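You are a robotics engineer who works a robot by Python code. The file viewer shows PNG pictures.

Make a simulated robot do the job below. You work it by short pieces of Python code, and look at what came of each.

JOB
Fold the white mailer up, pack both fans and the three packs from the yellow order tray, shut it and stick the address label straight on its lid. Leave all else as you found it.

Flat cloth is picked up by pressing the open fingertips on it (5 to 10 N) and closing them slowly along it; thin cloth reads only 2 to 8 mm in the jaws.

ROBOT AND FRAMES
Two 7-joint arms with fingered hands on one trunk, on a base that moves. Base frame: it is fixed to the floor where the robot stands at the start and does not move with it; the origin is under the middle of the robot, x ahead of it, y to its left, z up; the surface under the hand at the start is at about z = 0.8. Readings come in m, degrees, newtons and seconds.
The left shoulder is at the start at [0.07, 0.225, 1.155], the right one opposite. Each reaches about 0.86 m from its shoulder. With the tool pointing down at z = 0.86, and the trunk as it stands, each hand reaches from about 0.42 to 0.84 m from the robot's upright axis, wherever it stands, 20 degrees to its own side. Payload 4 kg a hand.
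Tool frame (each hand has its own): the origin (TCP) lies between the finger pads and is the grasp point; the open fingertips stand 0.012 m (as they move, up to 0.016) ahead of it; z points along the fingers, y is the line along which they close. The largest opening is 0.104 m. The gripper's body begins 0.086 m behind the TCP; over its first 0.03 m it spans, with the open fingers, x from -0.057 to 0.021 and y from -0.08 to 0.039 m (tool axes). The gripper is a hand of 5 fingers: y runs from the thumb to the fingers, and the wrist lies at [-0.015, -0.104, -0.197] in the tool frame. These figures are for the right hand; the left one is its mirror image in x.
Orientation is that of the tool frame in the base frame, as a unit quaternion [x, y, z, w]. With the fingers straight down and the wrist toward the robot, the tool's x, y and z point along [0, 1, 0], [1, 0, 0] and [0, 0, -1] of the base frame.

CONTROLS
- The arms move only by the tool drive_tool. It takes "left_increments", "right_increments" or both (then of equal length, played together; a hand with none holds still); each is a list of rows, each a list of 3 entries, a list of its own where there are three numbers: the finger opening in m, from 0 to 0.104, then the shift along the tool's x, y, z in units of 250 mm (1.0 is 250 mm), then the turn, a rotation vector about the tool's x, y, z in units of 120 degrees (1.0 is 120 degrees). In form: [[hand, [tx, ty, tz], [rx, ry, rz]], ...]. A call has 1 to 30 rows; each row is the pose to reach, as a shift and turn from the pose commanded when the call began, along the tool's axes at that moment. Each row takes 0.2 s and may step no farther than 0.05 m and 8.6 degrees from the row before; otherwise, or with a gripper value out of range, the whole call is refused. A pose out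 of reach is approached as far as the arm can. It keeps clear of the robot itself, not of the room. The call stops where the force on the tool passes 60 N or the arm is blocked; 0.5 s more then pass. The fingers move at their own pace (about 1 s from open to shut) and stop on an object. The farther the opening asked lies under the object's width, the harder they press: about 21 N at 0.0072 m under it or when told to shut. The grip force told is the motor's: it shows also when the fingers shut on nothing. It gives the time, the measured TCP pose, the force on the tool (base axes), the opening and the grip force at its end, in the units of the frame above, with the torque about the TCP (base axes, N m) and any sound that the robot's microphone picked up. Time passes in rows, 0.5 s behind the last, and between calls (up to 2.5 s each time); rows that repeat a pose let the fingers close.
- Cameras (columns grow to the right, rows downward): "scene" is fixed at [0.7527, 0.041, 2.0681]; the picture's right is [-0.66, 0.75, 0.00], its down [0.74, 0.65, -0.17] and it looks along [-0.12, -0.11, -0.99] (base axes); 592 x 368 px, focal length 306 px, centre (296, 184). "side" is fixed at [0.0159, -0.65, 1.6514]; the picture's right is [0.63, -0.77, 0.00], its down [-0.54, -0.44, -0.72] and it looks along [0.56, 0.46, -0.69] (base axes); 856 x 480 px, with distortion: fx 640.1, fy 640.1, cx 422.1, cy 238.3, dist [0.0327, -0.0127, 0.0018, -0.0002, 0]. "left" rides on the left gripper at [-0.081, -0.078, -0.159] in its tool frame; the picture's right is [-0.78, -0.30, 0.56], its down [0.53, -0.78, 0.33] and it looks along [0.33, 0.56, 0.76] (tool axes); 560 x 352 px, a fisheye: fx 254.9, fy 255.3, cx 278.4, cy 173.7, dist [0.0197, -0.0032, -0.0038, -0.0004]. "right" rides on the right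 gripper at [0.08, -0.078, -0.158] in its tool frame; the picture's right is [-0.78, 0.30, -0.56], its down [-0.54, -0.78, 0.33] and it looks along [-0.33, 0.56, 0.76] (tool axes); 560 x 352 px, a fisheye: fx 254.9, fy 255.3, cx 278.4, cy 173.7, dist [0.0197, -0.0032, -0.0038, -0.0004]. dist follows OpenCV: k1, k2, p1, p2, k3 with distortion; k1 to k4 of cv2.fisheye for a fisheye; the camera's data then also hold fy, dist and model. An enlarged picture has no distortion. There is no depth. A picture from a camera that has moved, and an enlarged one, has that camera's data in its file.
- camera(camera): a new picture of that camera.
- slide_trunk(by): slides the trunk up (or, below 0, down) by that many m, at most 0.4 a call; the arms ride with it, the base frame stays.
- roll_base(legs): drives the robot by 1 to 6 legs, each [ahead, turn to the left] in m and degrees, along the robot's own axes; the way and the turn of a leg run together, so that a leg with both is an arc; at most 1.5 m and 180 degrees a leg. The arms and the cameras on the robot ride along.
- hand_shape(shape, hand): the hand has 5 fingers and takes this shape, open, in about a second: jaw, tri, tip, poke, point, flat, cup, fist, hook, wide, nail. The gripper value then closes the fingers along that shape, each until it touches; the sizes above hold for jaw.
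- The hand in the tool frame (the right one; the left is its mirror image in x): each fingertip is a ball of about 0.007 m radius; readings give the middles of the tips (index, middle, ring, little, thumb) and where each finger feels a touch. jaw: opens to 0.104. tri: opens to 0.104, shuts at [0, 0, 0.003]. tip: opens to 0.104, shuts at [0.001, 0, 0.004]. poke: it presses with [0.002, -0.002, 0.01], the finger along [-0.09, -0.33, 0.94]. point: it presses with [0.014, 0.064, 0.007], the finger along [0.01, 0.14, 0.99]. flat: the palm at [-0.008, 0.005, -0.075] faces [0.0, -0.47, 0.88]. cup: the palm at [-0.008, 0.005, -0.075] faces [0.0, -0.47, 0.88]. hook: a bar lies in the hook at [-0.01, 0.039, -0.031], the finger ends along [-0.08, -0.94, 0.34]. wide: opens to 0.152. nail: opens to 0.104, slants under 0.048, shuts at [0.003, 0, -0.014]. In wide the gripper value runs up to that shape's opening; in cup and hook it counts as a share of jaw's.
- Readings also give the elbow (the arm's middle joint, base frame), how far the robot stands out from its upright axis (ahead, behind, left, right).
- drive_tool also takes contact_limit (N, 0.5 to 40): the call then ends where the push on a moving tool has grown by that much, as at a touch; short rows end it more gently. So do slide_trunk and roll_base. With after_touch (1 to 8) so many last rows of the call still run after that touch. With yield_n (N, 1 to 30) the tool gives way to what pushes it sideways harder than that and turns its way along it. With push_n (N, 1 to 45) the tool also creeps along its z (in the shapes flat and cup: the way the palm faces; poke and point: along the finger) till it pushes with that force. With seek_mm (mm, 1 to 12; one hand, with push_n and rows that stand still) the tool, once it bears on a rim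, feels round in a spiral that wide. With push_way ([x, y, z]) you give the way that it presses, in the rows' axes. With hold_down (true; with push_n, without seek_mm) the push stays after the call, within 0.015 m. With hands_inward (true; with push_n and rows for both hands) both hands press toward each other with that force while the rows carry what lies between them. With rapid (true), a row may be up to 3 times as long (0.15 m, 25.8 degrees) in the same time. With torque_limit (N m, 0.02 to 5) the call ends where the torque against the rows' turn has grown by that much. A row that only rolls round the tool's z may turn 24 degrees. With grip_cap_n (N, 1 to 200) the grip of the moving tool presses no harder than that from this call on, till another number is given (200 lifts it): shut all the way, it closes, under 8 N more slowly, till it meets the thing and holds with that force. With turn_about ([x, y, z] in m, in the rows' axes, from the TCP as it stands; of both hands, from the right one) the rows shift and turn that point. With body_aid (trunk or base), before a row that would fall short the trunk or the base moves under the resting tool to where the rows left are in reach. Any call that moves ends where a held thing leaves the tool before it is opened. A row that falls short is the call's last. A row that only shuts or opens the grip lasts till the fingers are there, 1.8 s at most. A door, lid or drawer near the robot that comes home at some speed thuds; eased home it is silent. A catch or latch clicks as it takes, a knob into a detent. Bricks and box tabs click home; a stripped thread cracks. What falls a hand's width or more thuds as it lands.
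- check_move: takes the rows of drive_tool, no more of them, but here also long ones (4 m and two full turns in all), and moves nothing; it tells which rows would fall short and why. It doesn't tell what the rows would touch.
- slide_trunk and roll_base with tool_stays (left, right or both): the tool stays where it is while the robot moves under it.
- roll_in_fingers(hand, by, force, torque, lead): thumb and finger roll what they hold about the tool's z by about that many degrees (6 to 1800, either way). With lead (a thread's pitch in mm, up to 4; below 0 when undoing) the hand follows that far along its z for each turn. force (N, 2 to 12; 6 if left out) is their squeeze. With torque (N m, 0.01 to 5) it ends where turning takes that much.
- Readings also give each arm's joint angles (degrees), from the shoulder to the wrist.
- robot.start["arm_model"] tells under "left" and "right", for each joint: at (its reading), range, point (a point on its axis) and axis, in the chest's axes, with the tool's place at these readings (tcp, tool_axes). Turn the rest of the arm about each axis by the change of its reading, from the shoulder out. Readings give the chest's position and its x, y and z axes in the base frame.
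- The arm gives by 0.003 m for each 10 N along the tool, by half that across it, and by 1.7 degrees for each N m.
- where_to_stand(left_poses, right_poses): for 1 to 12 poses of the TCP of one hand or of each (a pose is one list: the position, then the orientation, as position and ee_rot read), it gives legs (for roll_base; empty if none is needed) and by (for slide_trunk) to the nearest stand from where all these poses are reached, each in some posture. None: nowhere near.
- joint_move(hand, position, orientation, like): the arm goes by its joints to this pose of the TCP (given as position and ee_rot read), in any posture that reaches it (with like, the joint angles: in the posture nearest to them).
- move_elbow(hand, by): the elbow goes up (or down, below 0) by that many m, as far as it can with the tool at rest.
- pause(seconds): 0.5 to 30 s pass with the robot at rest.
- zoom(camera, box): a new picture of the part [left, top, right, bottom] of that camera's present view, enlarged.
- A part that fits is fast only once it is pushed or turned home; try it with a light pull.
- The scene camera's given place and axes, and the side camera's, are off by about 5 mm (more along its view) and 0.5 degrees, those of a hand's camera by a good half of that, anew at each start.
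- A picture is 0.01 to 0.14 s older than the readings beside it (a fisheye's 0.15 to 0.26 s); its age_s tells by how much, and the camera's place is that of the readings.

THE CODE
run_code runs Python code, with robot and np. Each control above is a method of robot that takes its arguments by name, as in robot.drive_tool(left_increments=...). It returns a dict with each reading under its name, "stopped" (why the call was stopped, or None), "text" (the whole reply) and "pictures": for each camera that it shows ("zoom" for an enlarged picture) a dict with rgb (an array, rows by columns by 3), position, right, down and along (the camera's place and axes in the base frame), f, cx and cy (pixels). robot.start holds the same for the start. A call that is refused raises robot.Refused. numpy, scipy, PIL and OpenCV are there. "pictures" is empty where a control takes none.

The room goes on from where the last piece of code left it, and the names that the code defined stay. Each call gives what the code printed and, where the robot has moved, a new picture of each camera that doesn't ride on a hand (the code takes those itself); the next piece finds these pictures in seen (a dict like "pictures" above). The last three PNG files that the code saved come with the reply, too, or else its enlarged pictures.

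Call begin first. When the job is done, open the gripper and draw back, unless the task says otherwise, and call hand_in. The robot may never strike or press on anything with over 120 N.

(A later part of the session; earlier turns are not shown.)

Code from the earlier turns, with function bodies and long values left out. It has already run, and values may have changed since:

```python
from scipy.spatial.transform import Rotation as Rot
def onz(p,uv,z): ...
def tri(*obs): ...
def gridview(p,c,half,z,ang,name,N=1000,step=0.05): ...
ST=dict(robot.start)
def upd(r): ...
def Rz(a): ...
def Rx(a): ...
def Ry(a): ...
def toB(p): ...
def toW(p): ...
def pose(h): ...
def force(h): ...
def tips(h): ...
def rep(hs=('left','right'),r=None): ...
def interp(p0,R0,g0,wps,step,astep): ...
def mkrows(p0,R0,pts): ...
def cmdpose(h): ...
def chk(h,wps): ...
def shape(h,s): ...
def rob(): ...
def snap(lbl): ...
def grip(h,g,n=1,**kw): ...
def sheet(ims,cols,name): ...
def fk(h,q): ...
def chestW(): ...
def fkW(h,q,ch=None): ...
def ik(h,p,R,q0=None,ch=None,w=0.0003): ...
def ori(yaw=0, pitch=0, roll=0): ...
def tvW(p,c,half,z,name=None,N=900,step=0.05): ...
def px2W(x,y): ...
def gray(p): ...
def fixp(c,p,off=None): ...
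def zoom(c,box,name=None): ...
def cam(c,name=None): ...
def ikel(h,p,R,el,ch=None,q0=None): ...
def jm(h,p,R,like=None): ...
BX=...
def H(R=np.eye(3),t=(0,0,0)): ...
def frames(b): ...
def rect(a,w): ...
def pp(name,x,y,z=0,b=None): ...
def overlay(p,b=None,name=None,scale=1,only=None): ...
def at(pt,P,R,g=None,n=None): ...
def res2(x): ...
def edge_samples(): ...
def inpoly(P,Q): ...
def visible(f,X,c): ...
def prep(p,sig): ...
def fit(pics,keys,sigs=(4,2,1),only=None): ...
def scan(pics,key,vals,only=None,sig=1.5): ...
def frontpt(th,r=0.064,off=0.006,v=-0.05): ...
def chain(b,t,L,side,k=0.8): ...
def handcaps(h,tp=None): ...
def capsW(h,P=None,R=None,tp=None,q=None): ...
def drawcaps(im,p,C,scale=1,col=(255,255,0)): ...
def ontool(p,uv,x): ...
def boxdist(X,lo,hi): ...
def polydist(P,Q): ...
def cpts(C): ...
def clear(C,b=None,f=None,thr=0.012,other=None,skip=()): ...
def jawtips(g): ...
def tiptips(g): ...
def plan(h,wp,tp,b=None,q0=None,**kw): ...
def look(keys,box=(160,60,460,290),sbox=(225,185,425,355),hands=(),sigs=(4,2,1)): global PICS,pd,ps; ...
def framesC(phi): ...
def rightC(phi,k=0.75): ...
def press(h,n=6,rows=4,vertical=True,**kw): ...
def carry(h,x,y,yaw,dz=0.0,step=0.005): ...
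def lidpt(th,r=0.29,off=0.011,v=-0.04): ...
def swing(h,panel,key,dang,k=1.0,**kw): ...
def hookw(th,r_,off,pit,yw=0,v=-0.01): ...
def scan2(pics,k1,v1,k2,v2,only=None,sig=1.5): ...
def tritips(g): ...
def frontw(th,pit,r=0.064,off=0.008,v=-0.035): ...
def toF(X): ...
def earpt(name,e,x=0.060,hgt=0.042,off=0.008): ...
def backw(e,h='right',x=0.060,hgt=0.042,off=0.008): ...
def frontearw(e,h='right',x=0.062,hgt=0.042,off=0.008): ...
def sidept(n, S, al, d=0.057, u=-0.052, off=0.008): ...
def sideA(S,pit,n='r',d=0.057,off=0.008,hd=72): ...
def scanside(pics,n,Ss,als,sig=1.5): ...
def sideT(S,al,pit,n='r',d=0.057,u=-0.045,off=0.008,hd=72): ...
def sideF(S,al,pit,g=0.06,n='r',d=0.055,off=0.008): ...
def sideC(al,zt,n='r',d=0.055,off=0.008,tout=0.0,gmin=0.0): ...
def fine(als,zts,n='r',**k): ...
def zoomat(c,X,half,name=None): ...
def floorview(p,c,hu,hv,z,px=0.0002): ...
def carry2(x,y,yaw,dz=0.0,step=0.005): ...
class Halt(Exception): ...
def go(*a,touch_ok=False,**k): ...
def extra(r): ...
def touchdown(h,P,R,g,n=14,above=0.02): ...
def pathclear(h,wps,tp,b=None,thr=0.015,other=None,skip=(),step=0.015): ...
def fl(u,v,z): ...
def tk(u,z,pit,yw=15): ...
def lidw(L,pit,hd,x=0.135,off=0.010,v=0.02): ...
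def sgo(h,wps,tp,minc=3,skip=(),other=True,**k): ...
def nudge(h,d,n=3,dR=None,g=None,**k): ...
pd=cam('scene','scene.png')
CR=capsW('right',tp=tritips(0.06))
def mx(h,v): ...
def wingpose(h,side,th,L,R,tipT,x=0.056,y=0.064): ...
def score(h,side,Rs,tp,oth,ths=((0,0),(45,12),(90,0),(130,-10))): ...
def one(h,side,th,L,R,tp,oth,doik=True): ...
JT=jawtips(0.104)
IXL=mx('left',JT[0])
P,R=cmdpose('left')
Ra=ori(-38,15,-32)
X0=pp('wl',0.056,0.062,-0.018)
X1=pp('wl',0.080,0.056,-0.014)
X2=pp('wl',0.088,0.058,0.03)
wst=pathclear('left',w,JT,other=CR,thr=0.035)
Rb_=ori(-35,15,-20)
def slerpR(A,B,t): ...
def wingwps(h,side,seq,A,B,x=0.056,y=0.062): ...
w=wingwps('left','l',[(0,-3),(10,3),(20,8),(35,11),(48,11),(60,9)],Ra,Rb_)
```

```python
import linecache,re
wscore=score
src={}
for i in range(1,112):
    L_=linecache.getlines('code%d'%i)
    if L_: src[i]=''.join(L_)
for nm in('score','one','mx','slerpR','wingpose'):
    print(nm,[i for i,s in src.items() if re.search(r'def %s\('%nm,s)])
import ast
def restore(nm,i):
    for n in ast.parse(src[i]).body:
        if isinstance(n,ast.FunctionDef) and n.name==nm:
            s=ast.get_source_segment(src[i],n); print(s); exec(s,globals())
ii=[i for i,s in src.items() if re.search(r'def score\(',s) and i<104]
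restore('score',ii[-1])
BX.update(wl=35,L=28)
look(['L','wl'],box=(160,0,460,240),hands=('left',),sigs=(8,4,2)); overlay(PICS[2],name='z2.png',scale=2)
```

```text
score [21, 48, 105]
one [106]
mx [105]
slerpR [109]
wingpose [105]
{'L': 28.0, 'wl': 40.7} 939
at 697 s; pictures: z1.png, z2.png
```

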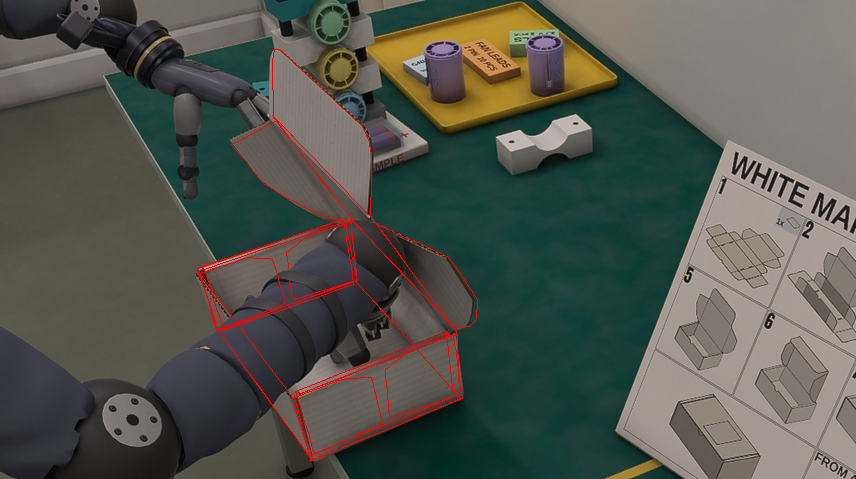

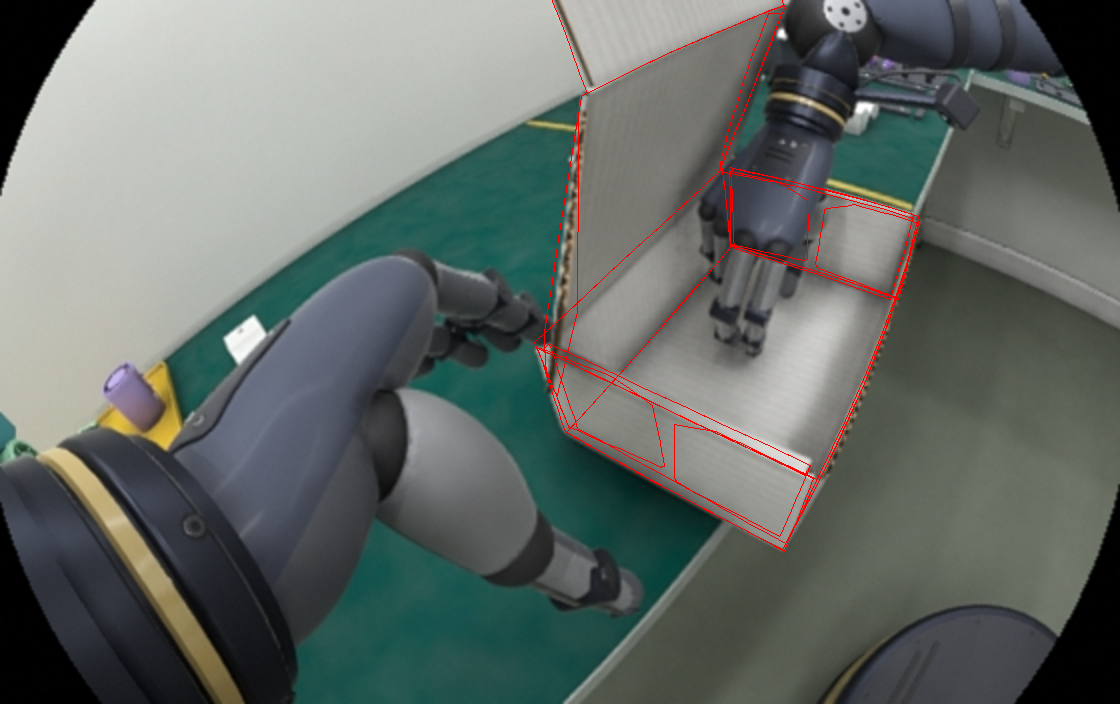

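```python
def tipW(h,i=0):
    P,R=pose(h); return P+R@np.array(ST[h+'_fingertips'][i])
X=tipW('left'); f=frames(BX)['wl']; print(X, np.linalg.inv(f)@np.r_[X,1])
Pc,Rc=cmdpose('left'); print(Pc+Rc@IXL)
for th,L in[(60,9),(70,12),(80,8),(90,4),(100,0),(110,-3),(120,-5),(130,-5)]:
    print(th,L,pp('wl',0.056,0.062,-0.010,{**BX,'wl':th,'L':L}).round(4))
w=wingwps('left','l',[(70,9),(80,6),(90,3)],Ra,Rb_)
for wp in w:
    r=go(left=[wp],step=0.006,quiet=True); print(force('left').round(1),tipW('left').round(4))
BX.update(wl=80,L=10)
look(['L','wl'],box=(160,0,460,240),hands=('left',),sigs=(8,4,2)); overlay(PICS[2],name='z2.png',scale=2)
```

```text
[-0.038   0.1388  0.1428] [ 0.0429  0.0719 -0.0118  1.    ]
[-0.0383  0.1372  0.1424]
60 9 [-0.0399  0.1351  0.1429]
70 12 [-0.0479  0.1263  0.1396]
80 8 [-0.0474  0.1173  0.1432]
90 4 [-0.045   0.1079  0.1471]
100 0 [-0.0406  0.0984  0.1508]
110 -3 [-0.0354  0.0888  0.1533]
120 -5 [-0.0297  0.0797  0.1545]
130 -5 [-0.025   0.071   0.1537]
[5.3 7.2 1.5] [-0.0492  0.1354  0.1413]
[1.8 3.6 0. ] [-0.0592  0.1207  0.1387]
[-0.3  1.  -0.1] [-0.0425  0.1076  0.1533]
{'L': 12.8, 'wl': 91.6} 906
at 704 s; pictures: scene, side, z1.png, z2.png
```

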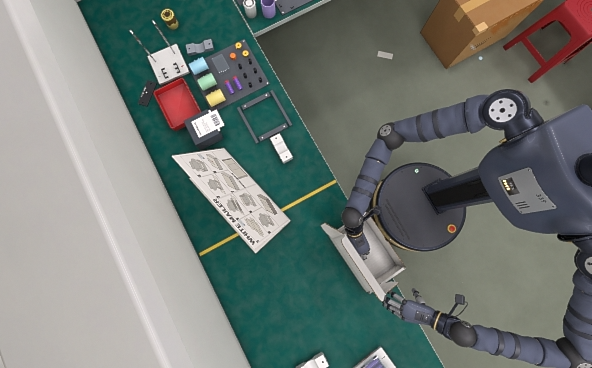

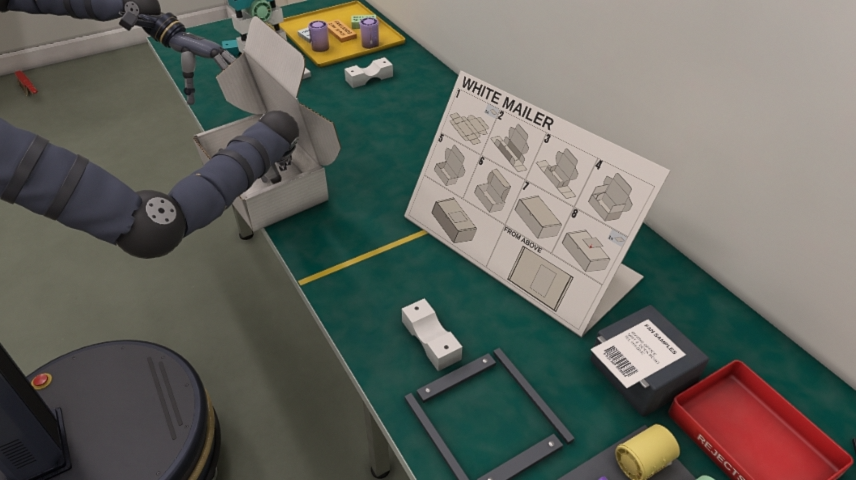

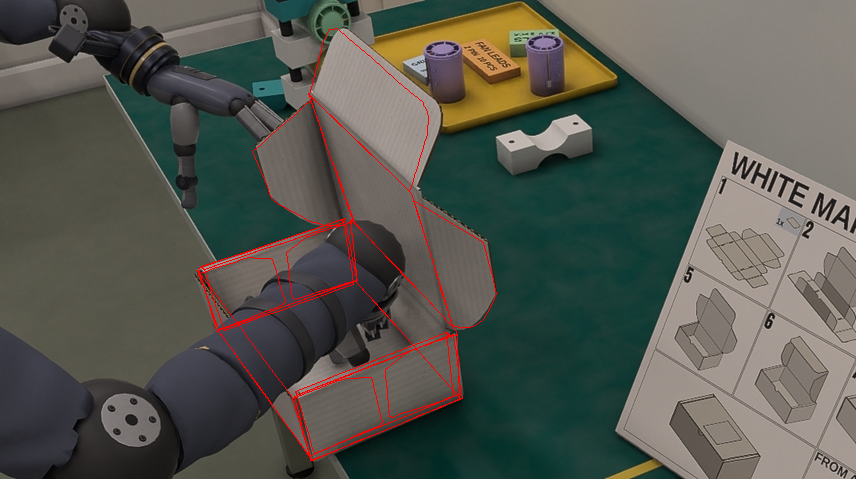

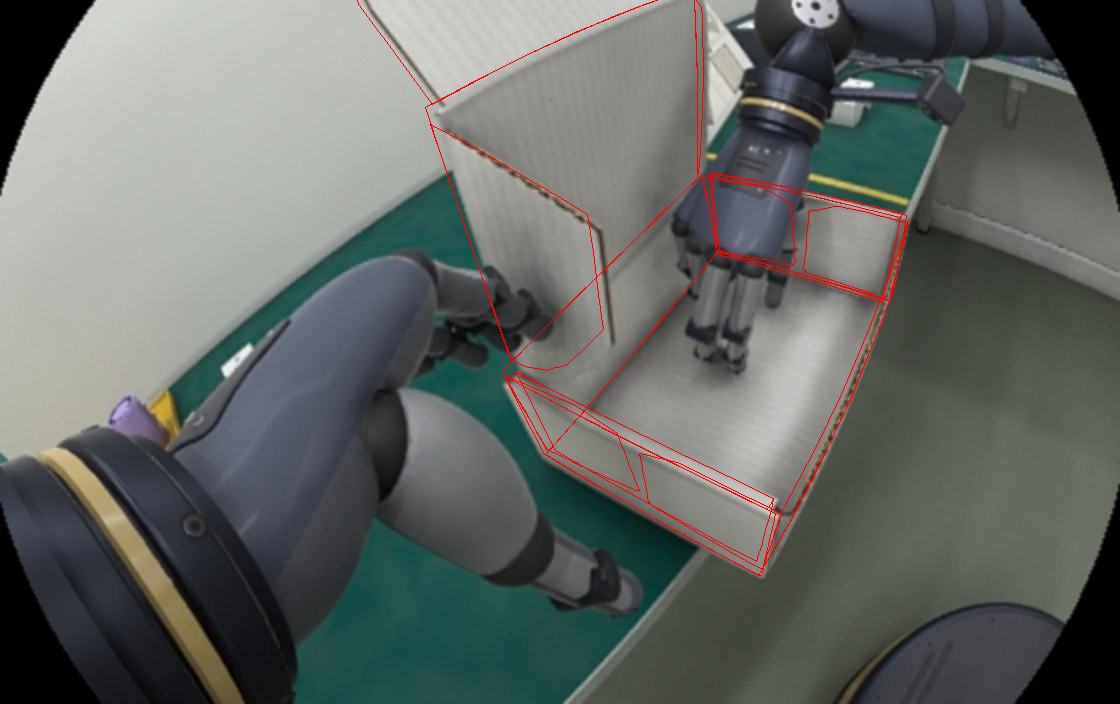

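```python
fit(PICS,['x','y','yaw','B','L','T','wl'],(3,1.5))
X=tipW('left'); print(np.linalg.inv(frames(BX)['wl'])@np.r_[X,1], ST['left_fingertips'])
w=wingwps('left','l',[(100,8),(110,5),(122,3)],Ra,Rb_,x=0.054,y=0.066)
for wp in w:
    r=go(left=[wp],step=0.006,quiet=True); print(force('left').round(1),tipW('left').round(4),extra(r))
BX.update(wl=120,L=5)
look(['x','y','yaw','L','wl'],box=(160,0,460,240),hands=('left',),sigs=(8,4,2)); overlay(PICS[2],name='z2.png',scale=2)
```

```text
{'x': -0.0694, 'y': -0.0176, 'yaw': 5.1, 'B': 86.7, 'L': 10.7, 'T': -35.6, 'wl': 91.7} 883
[ 0.0388  0.0746 -0.0094  1.    ] [[-0.006, 0.0623, 0.0004], [0.0111, 0.059, 0.0036], [0.0282, 0.0595, 0.0002], [0.0422, 0.057, -0.0189], [0.0004, -0.0597, 0.0009]]
[0.  0.8 0.9] [-0.0607  0.1003  0.1429] left_touch: [[-0.0099, 0.0567, 0.0098], -, -, -, -] | right_still pressing with: 15 | right_touch: [[0.0142, 0.0386, 0.0114], -, -, -, [0.0025, -0.041, 0.0114]]
[1.1 1.5 0.6] [-0.0599  0.0959  0.1444] left_touch: [[-0.0095, 0.0526, 0.0125], -, -, -, -] | right_still pressing with: 15 | right_touch: [[0.0137, 0.0391, 0.0109], -, -, -, [0.0029, -0.0408, 0.0112]]
[-1.   2.5  0.5] [-0.0498  0.083   0.1472] left_touch: [[-0.0109, 0.0555, 0.0115], [0.0082, 0.0656, 0.0055], -, -, -] | right_still pressing with: 15 | right_touch: [[0.0144, 0.0388, 0.0106], -, -, -, [0.003, -0.0408, 0.0118]]
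{'x': -0.0706, 'y': -0.0172, 'yaw': 4.9, 'L': 0.8, 'wl': 137.1} 854
at 710 s; pictures: scene, side, z1.png, z2.png
```

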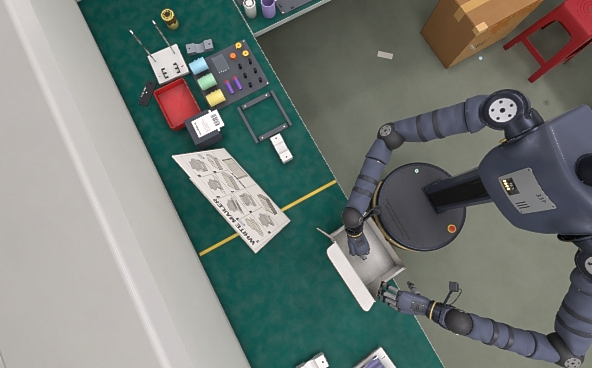

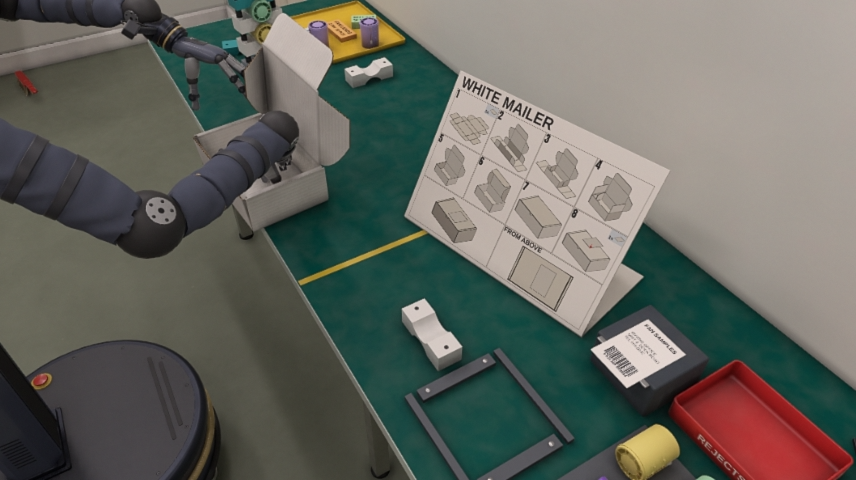

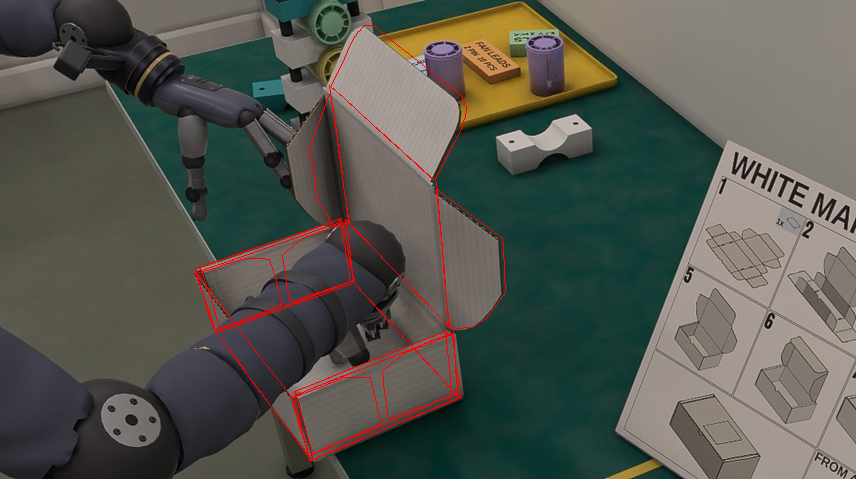

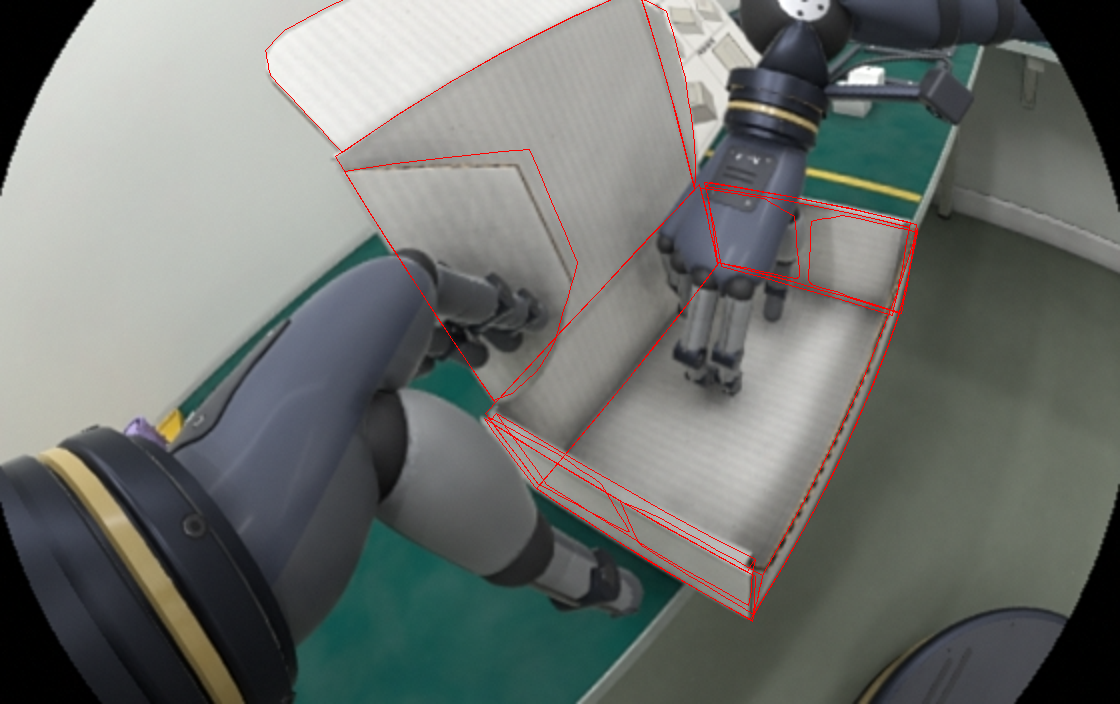

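```python
scan(PICS,'wl',np.arange(100,135,1.),only=['wl']); print(ST['left_fingertips'][:2])
w=wingwps('left','l',[(105,5),(90,5),(72,3)],Ra,Rb_,x=0.056,y=0.07)
r=go(left=w,step=0.01)
BX.update(wl=88,L=5)
look([],box=(160,0,460,240),hands=('left',)); scan2(PICS,'L',np.arange(-4,16,2.),'wl',np.arange(70,104,2.)); fit(PICS,['L','T','wl'],(2,1)); overlay(PICS[2],name='z2.png',scale=2); overlay(pd,name='z1.png')
```

```text
wl 116.0 52 med 41
[[-0.007, 0.05, 0.0051], [0.0121, 0.0585, 0.0041]]
  > right_still pressing with: 15 | right_touch: [[0.0141, 0.0383, 0.0107], -, -, -, [0.003, -0.0404, 0.0105]]
left p [-0.0932  0.1614  0.1423] z [-0.04 -0.48 -0.88] y [ 0.84 -0.49  0.23] F [ 1.1 -0.7 -0.4] w 0.0981 gf 0.1 q [31.3, 58.5, -48.3, 106.0, 86.2, -34.2, -0.2]
L wl (np.float64(901.0957273217149), np.float64(2.0), np.float64(84.0))
{'L': 1.2, 'T': -37.2, 'wl': 83.6} 820
at 713 s; pictures: scene, side, z2.png, z1.png
```

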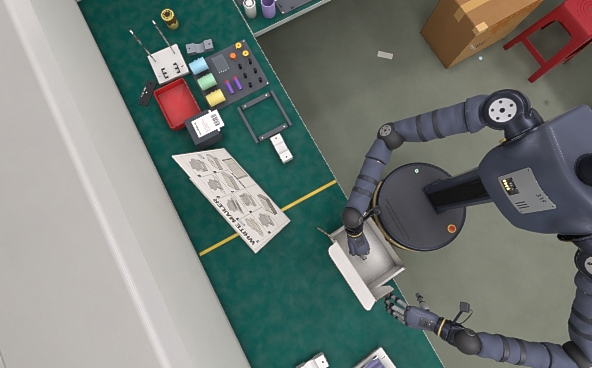

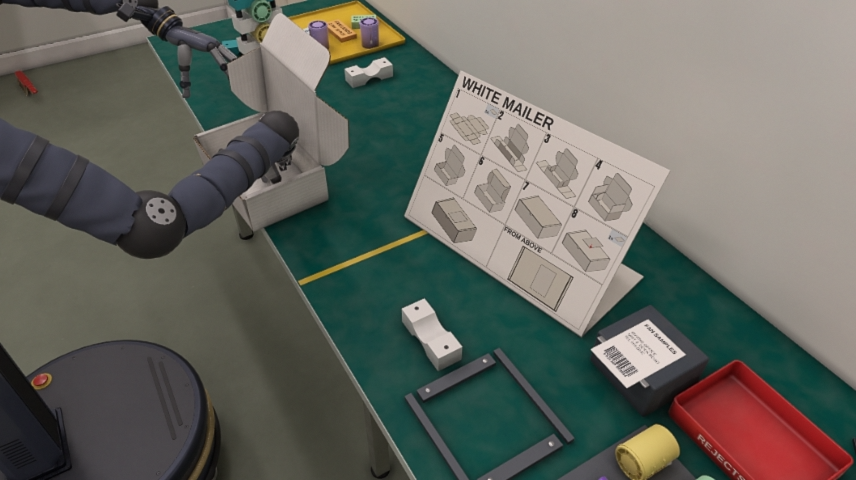

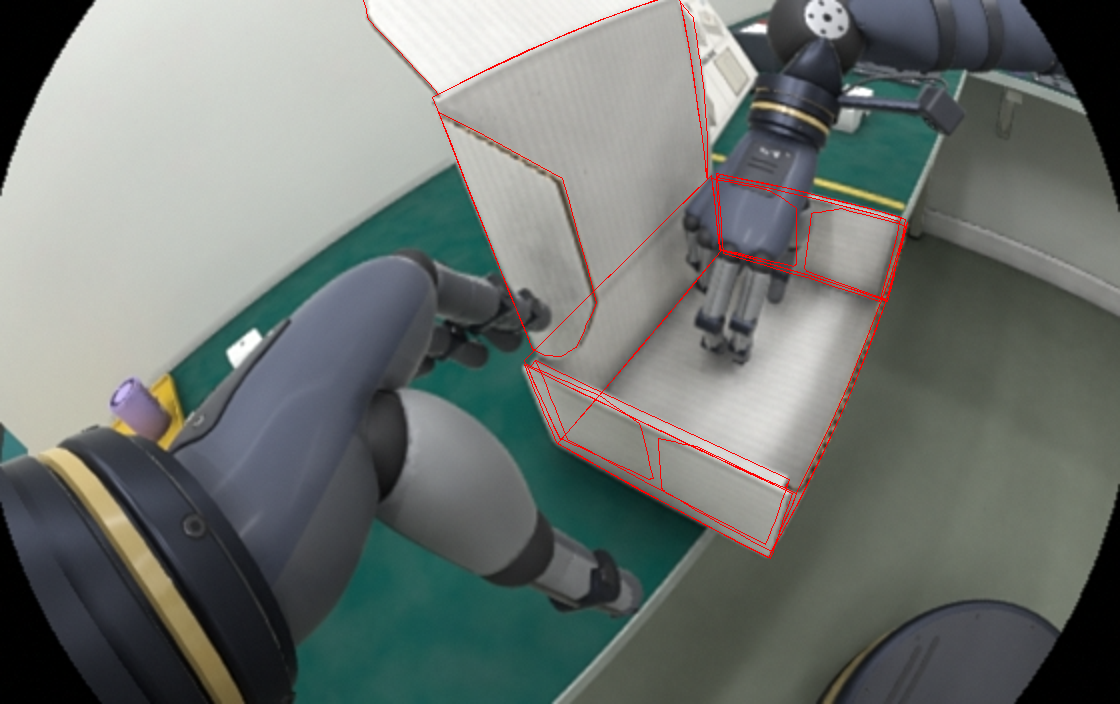

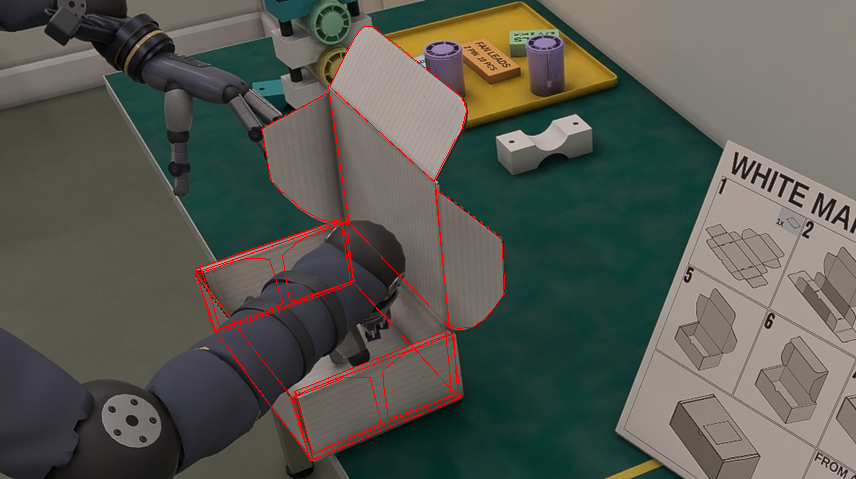

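```python
w=wingwps('left','l',[(84,2),(100,3),(115,3),(127,3)],Ra,Rb_,x=0.056,y=0.072)
r=go(left=w,step=0.01); print(tipW('left').round(4))
look([],box=(160,0,460,240),hands=('left',)); scan2(PICS,'L',np.arange(-10,8,2.),'wl',np.arange(110,134,2.),only=['L','T','wl','wr']); overlay(PICS[2],name='z2.png',scale=2); overlay(pd,name='z1.png')
```

```text
> left_touch: [[-0.0097, 0.0653, 0.0072], -, -, -, -] | right_still pressing with: 15 | right_touch: [[0.0138, 0.0396, 0.0109], -, -, -, [0.0028, -0.0408, 0.0115]]
left p [-0.0896  0.1067  0.1436] z [ 0.02 -0.42 -0.91] y [ 0.85 -0.48  0.24] F [-0.9  1.6  0.5] w 0.098 gf 0.0 q [32.7, 51.2, -50.1, 110.9, 60.5, -38.2, 20.1]
[-0.0429  0.0725  0.1571]
L wl (np.float64(278.4776744598305), np.float64(2.0), np.float64(126.0))
at 717 s; pictures: scene, side, z2.png, z1.png
```

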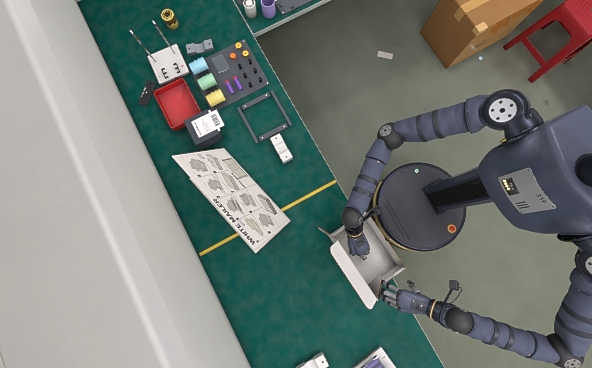

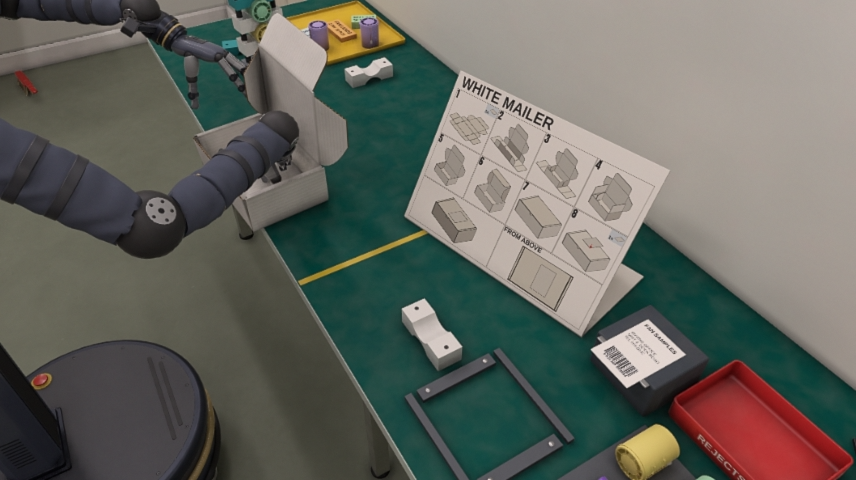

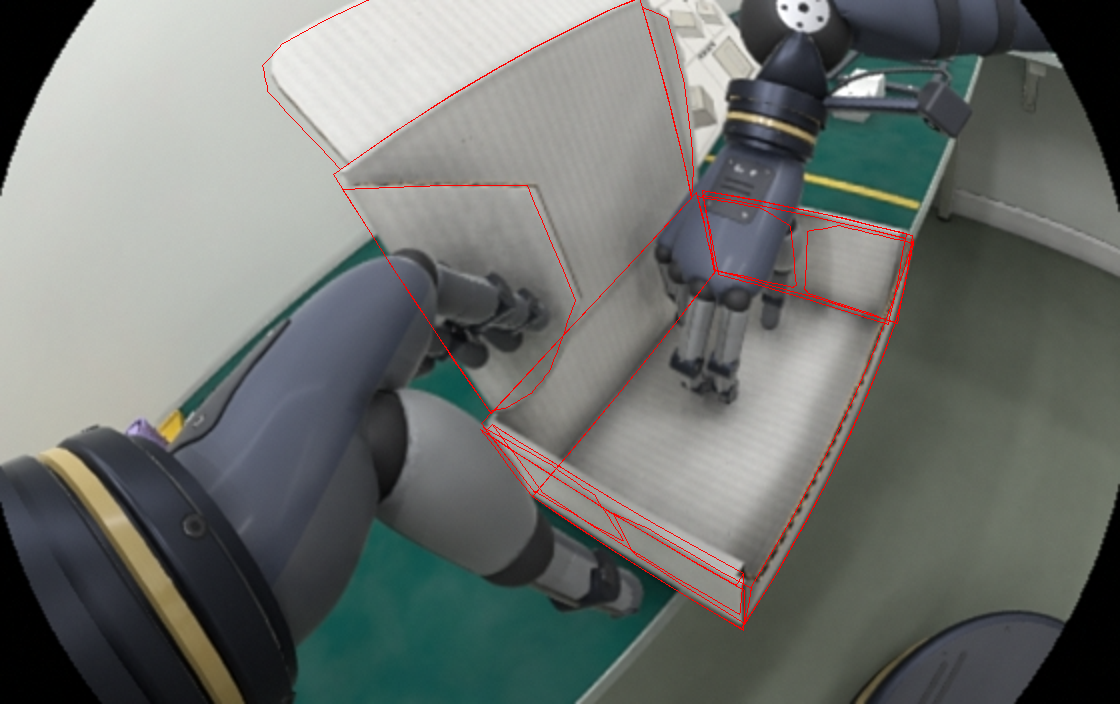

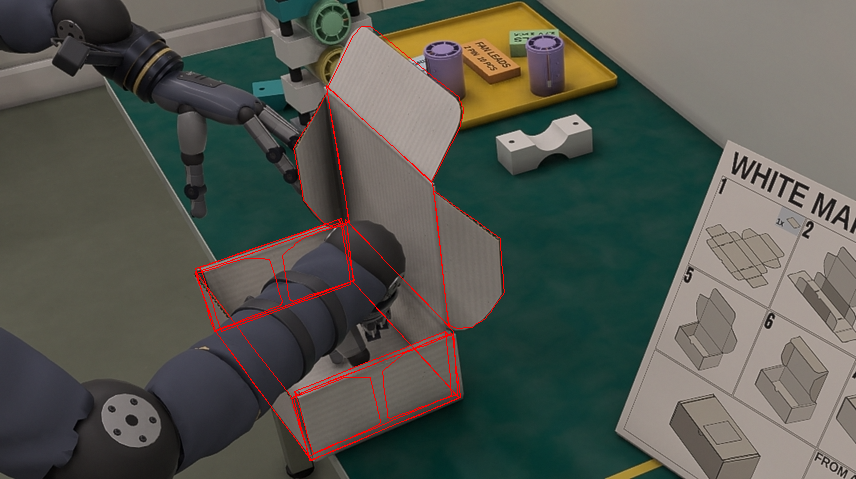

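```python
w=wingwps('left','l',[(110,3),(92,3),(70,3)],Ra,Rb_,x=0.06,y=0.072)
r=go(left=w,step=0.012)
look([],box=(160,0,460,240),hands=('left',)); scan2(PICS,'L',np.arange(-4,10,2.),'wl',np.arange(80,104,2.)); fit(PICS,['x','y','yaw','B','L','T','wl'],(2,1)); overlay(PICS[2],name='z2.png',scale=2); overlay(pd,name='z1.png')
CR=capsW('right',tp=tritips(0.06))
def tuckwp(L,T,pitch,g=None,a=0.035,y=0.025):
    b={**BX,'L':L,'T':T}; return (pp('T',a,y,-0.0015,b),ori(BX['yaw'],pitch),g),b
for L,T,pi in [(BX['L'],BX['T'],-22),(0,-15,3),(-5,5,22),(-15,30,36),(-27,55,45),(-38,80,50),(-47,107,52)]:
    wp,b=tuckwp(L,T,pi); plan('left',wp,jawtips(0.003),b,other=CR,thr=0.03)
```

```text
> right_still pressing with: 15 | right_touch: [[0.0146, 0.039, 0.0115], -, -, -, [0.003, -0.0397, 0.0105]]
left p [-0.0941  0.1628  0.144 ] z [-0.03 -0.48 -0.88] y [ 0.84 -0.49  0.23] F [0.3 0.1 0.3] w 0.0952 gf 0.2 q [32.0, 59.9, -49.9, 106.2, 88.0, -32.7, -1.4]
L wl (np.float64(944.2341291127136), np.float64(2.0), np.float64(88.0))
{'x': -0.0706, 'y': -0.0162, 'yaw': 5.2, 'B': 86.7, 'L': 2.0, 'T': -38.3, 'wl': 87.6} 808
left [0.04  0.019 0.27 ] q [ 83.   8. -72.  59.  63. -92.  52.]  {'f3-T': -5, 'th-T': -2, 'f2-T': 0, 'f0-T': 1, 'f1-T': 1, 'th-L': 22, 'f0-L': 26, 'f1-L': 26, 'f2-L': 29}
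left [0.035 0.019 0.276] q [ 72.  15. -64.  88.  33. -93.  64.]  {'f3-T': -6, 'th-T': -2, 'f2-T': -1, 'f0-T': 1, 'f1-T': 1, 'th-L': 22, 'f0-L': 28, 'f1-L': 28}
left [0.039 0.019 0.277] q [ 58.  14. -59.  99.   4. -90.  62.]  {'f3-T': -7, 'th-T': -3, 'f2-T': -1, 'f0-T': 1, 'f1-T': 1, 'th-L': 22, 'f0-L': 29, 'f1-L': 29}
left [0.057 0.021 0.27 ] q [ 47.  12. -55.  99. -18. -79.  60.]  {'f3-T': -7, 'th-T': -3, 'f2-T': -1, 'f0-T': 1, 'f1-T': 1, 'th-L': 22, 'f0-L': 30, 'f1-L': 30}
left [0.08  0.023 0.255] q [ 42.  11. -54.  94. -31. -68.  65.]  {'f3-T': -6, 'th-T': -2, 'f2-T': -1, 'f0-T': 1, 'f1-T': 1, 'th-L': 23, 'f0-L': 29, 'f1-L': 29}
left [0.097 0.024 0.232] q [ 41.  11. -57.  87. -40. -63.  75.]  {'f3-T': -3, 'th-T': -2, 'f2-T': 0, 'f0-T': 1, 'f1-T': 1, 'th-L': 24, 'f0-L': 27, 'f1-L': 27}
left [0.107 0.025 0.207] q [ 43.  12. -62.  82. -44. -61.  84.]  {'th-T': -1, 'f2-T': 0, 'f0-T': 0, 'f1-T': 0, 'f3-T': 1, 'th-L': 22, 'cam-other': 24, 'f0-L': 25, 'f1-L': 25, 'f2-L': 29}
at 721 s; pictures: scene, side, z2.png, z1.png
```

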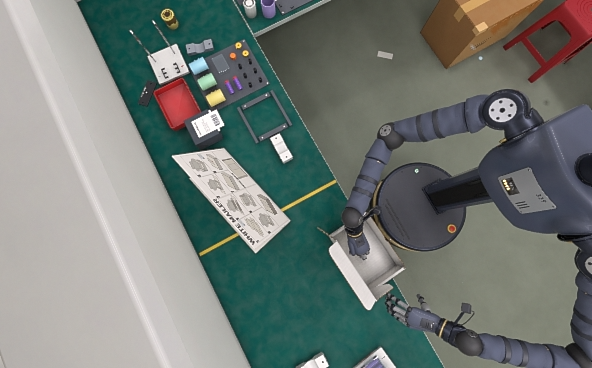

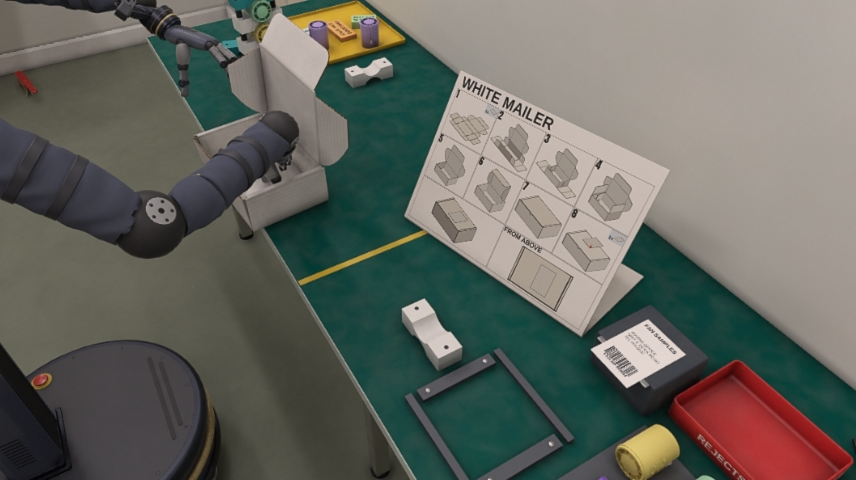

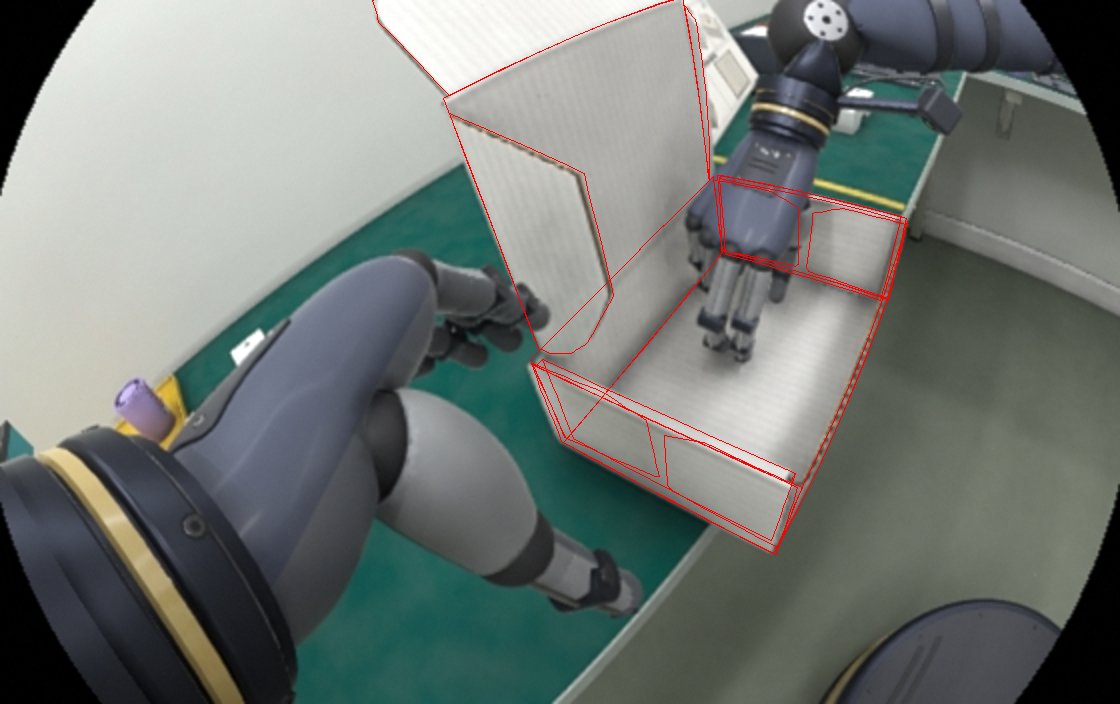

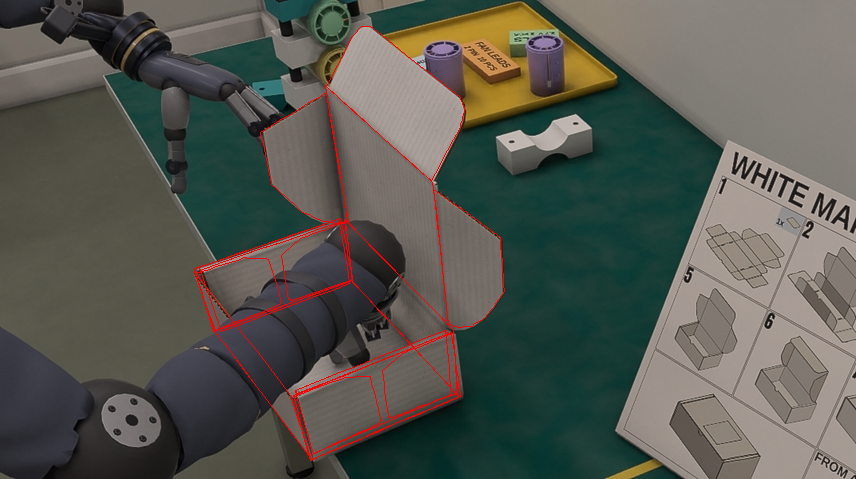

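```python
Rc_=ori(-30,15,-18)
w=wingwps('left','l',[(88,2),(105,3),(120,3),(134,3)],Ra,Rc_,x=0.056,y=0.072)
r=go(left=w,step=0.01); print(tipW('left').round(4))
w=wingwps('left','l',[(115,3),(95,3),(70,3)],Ra,Rc_,x=0.06,y=0.072)
r=go(left=w,step=0.012)
look([],box=(160,0,460,240),hands=('left',)); scan2(PICS,'L',np.arange(-4,10,2.),'wl',np.arange(80,104,2.)); fit(PICS,['x','y','yaw','B','L','T','wl'],(2,1)); overlay(PICS[2],name='z2.png',scale=2); overlay(pd,name='z1.png')
P,R=cmdpose('left')
wp0,_=tuckwp(BX['L'],BX['T'],-22,0.06,a=0.105); wp1,_=tuckwp(BX['L'],BX['T'],-22,0.05,a=0.035)
w=[(P+[-0.01,0.01,0.09],ori(-25,12,-15),0.08),(np.array([-0.08,0.12,0.34]),ori(-10,5,-5),0.06),(np.array([0.0,0.04,0.36]),ori(5,-8),0.06),(wp0[0]+[-0.01,0,0.015],wp0[1],0.06),wp1]
pathclear('left',w,jawtips(0.06),other=CR,thr=0.03); print(chk('left',w))
```

```text
> left_touch: [[-0.0092, 0.0619, 0.0094], -, -, -, -] | right_still pressing with: 15 | right_touch: [[0.0136, 0.0393, 0.0104], -, -, -, [0.0023, -0.0406, 0.011]]
left p [-0.0886  0.1026  0.1449] z [ 0.08 -0.4  -0.92] y [ 0.87 -0.41  0.25] F [-0.3  1.2  0.5] w 0.0952 gf 0.1 q [31.0, 49.9, -49.6, 113.9, 47.9, -40.2, 31.6]
[-0.0423  0.0734  0.1584]
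  > right_still pressing with: 15 | right_touch: [[0.0138, 0.0393, 0.0107], -, -, -, [0.0029, -0.0415, 0.0106]]
left p [-0.0985  0.1618  0.143 ] z [-0.   -0.46 -0.89] y [ 0.87 -0.44  0.23] F [-0.1  0.3  0.5] w 0.097 gf 0.1 q [33.2, 61.4, -52.8, 109.5, 78.3, -30.1, 9.8]
L wl (np.float64(899.8194921786454), np.float64(2.0), np.float64(92.0))
{'x': -0.0706, 'y': -0.0172, 'yaw': 5.3, 'B': 86.7, 'L': 2.8, 'T': -36.5, 'wl': 92.2} 825
left path 35 {'f3-T': (18, 34), 'f0-T': (20, 31), 'f1-T': (20, 31), 'f2-T': (20, 31), 'th-T': (26, 34)}
every row is in reach
left fingertips at the last pose, as now bent (base frame): [[0.786, 0.259, 1.048], [0.792, 0.275, 1.046], [0.798, 0.291, 1.05], [0.807, 0.304, 1.068], [0.684, 0.293, 1.093]]
at 730 s; pictures: scene, side, z2.png, z1.png
```

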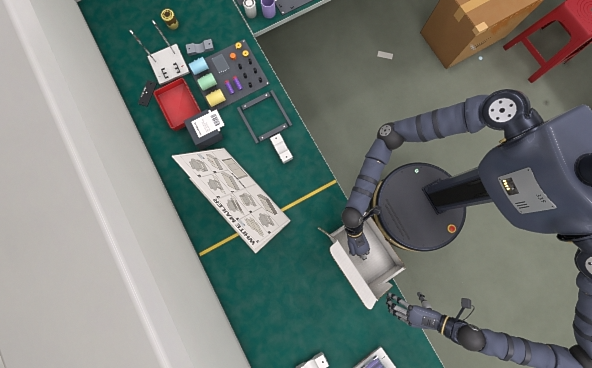

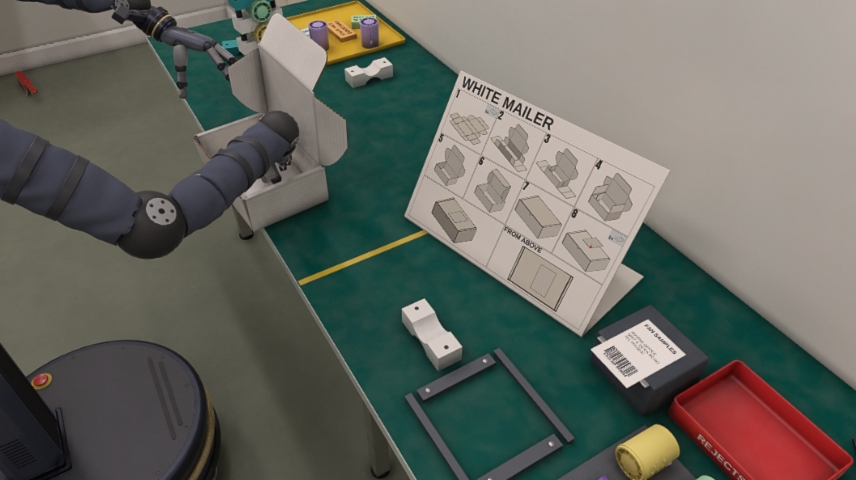

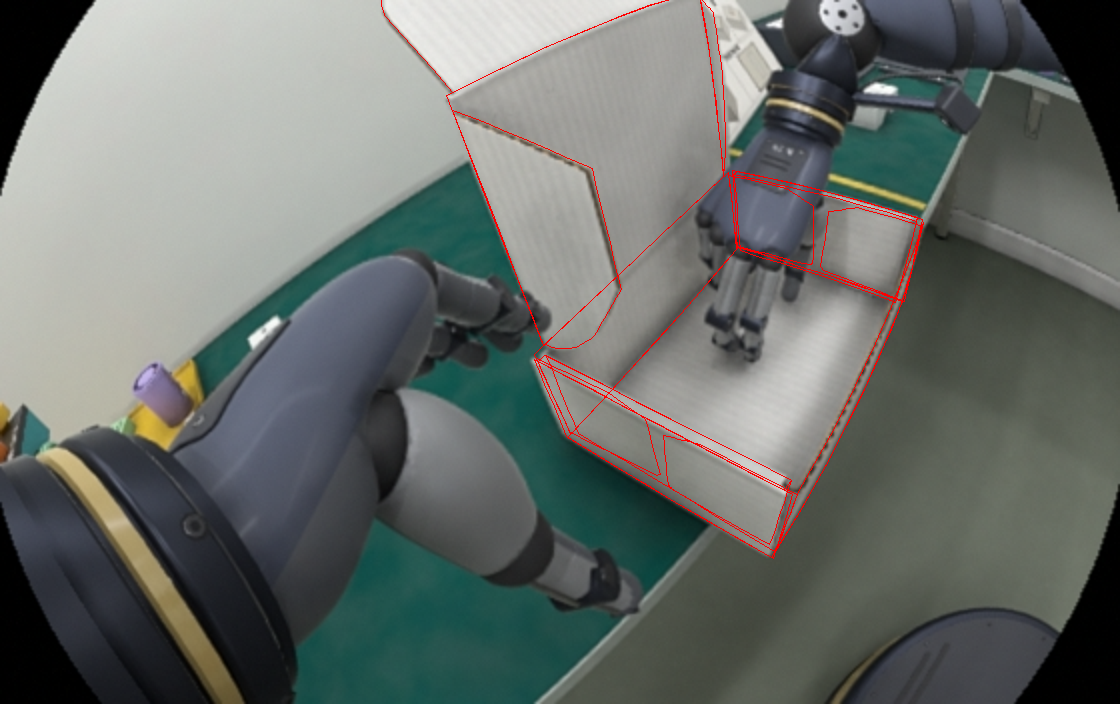

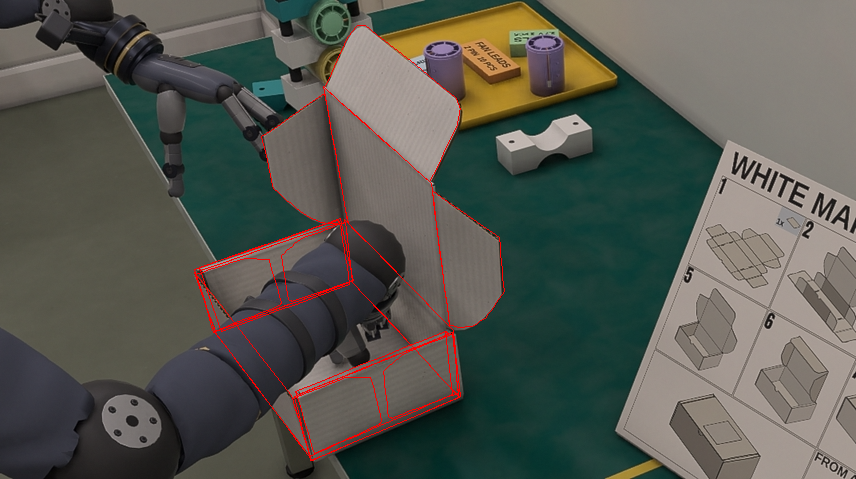

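```python
r=go(left=w,step=0.02)
look([],box=(160,0,460,240),hands=('left',)); overlay(PICS[2],name='z2.png',scale=2)
```

```text
> right_still pressing with: 15 | right_touch: [[0.0144, 0.0382, 0.011], -, -, -, [0.0031, -0.0406, 0.0108]]
left p [0.0372 0.0191 0.2712] z [-0.37 -0.04 -0.93] y [ 0.92  0.09 -0.37] F [-0.2 -0.2 -0.4] w 0.0496 gf 0.1 q [79.9, 7.5, -64.6, 60.5, 56.8, -96.0, 51.2]
at 739 s; pictures: scene, side, z1.png, z2.png
```

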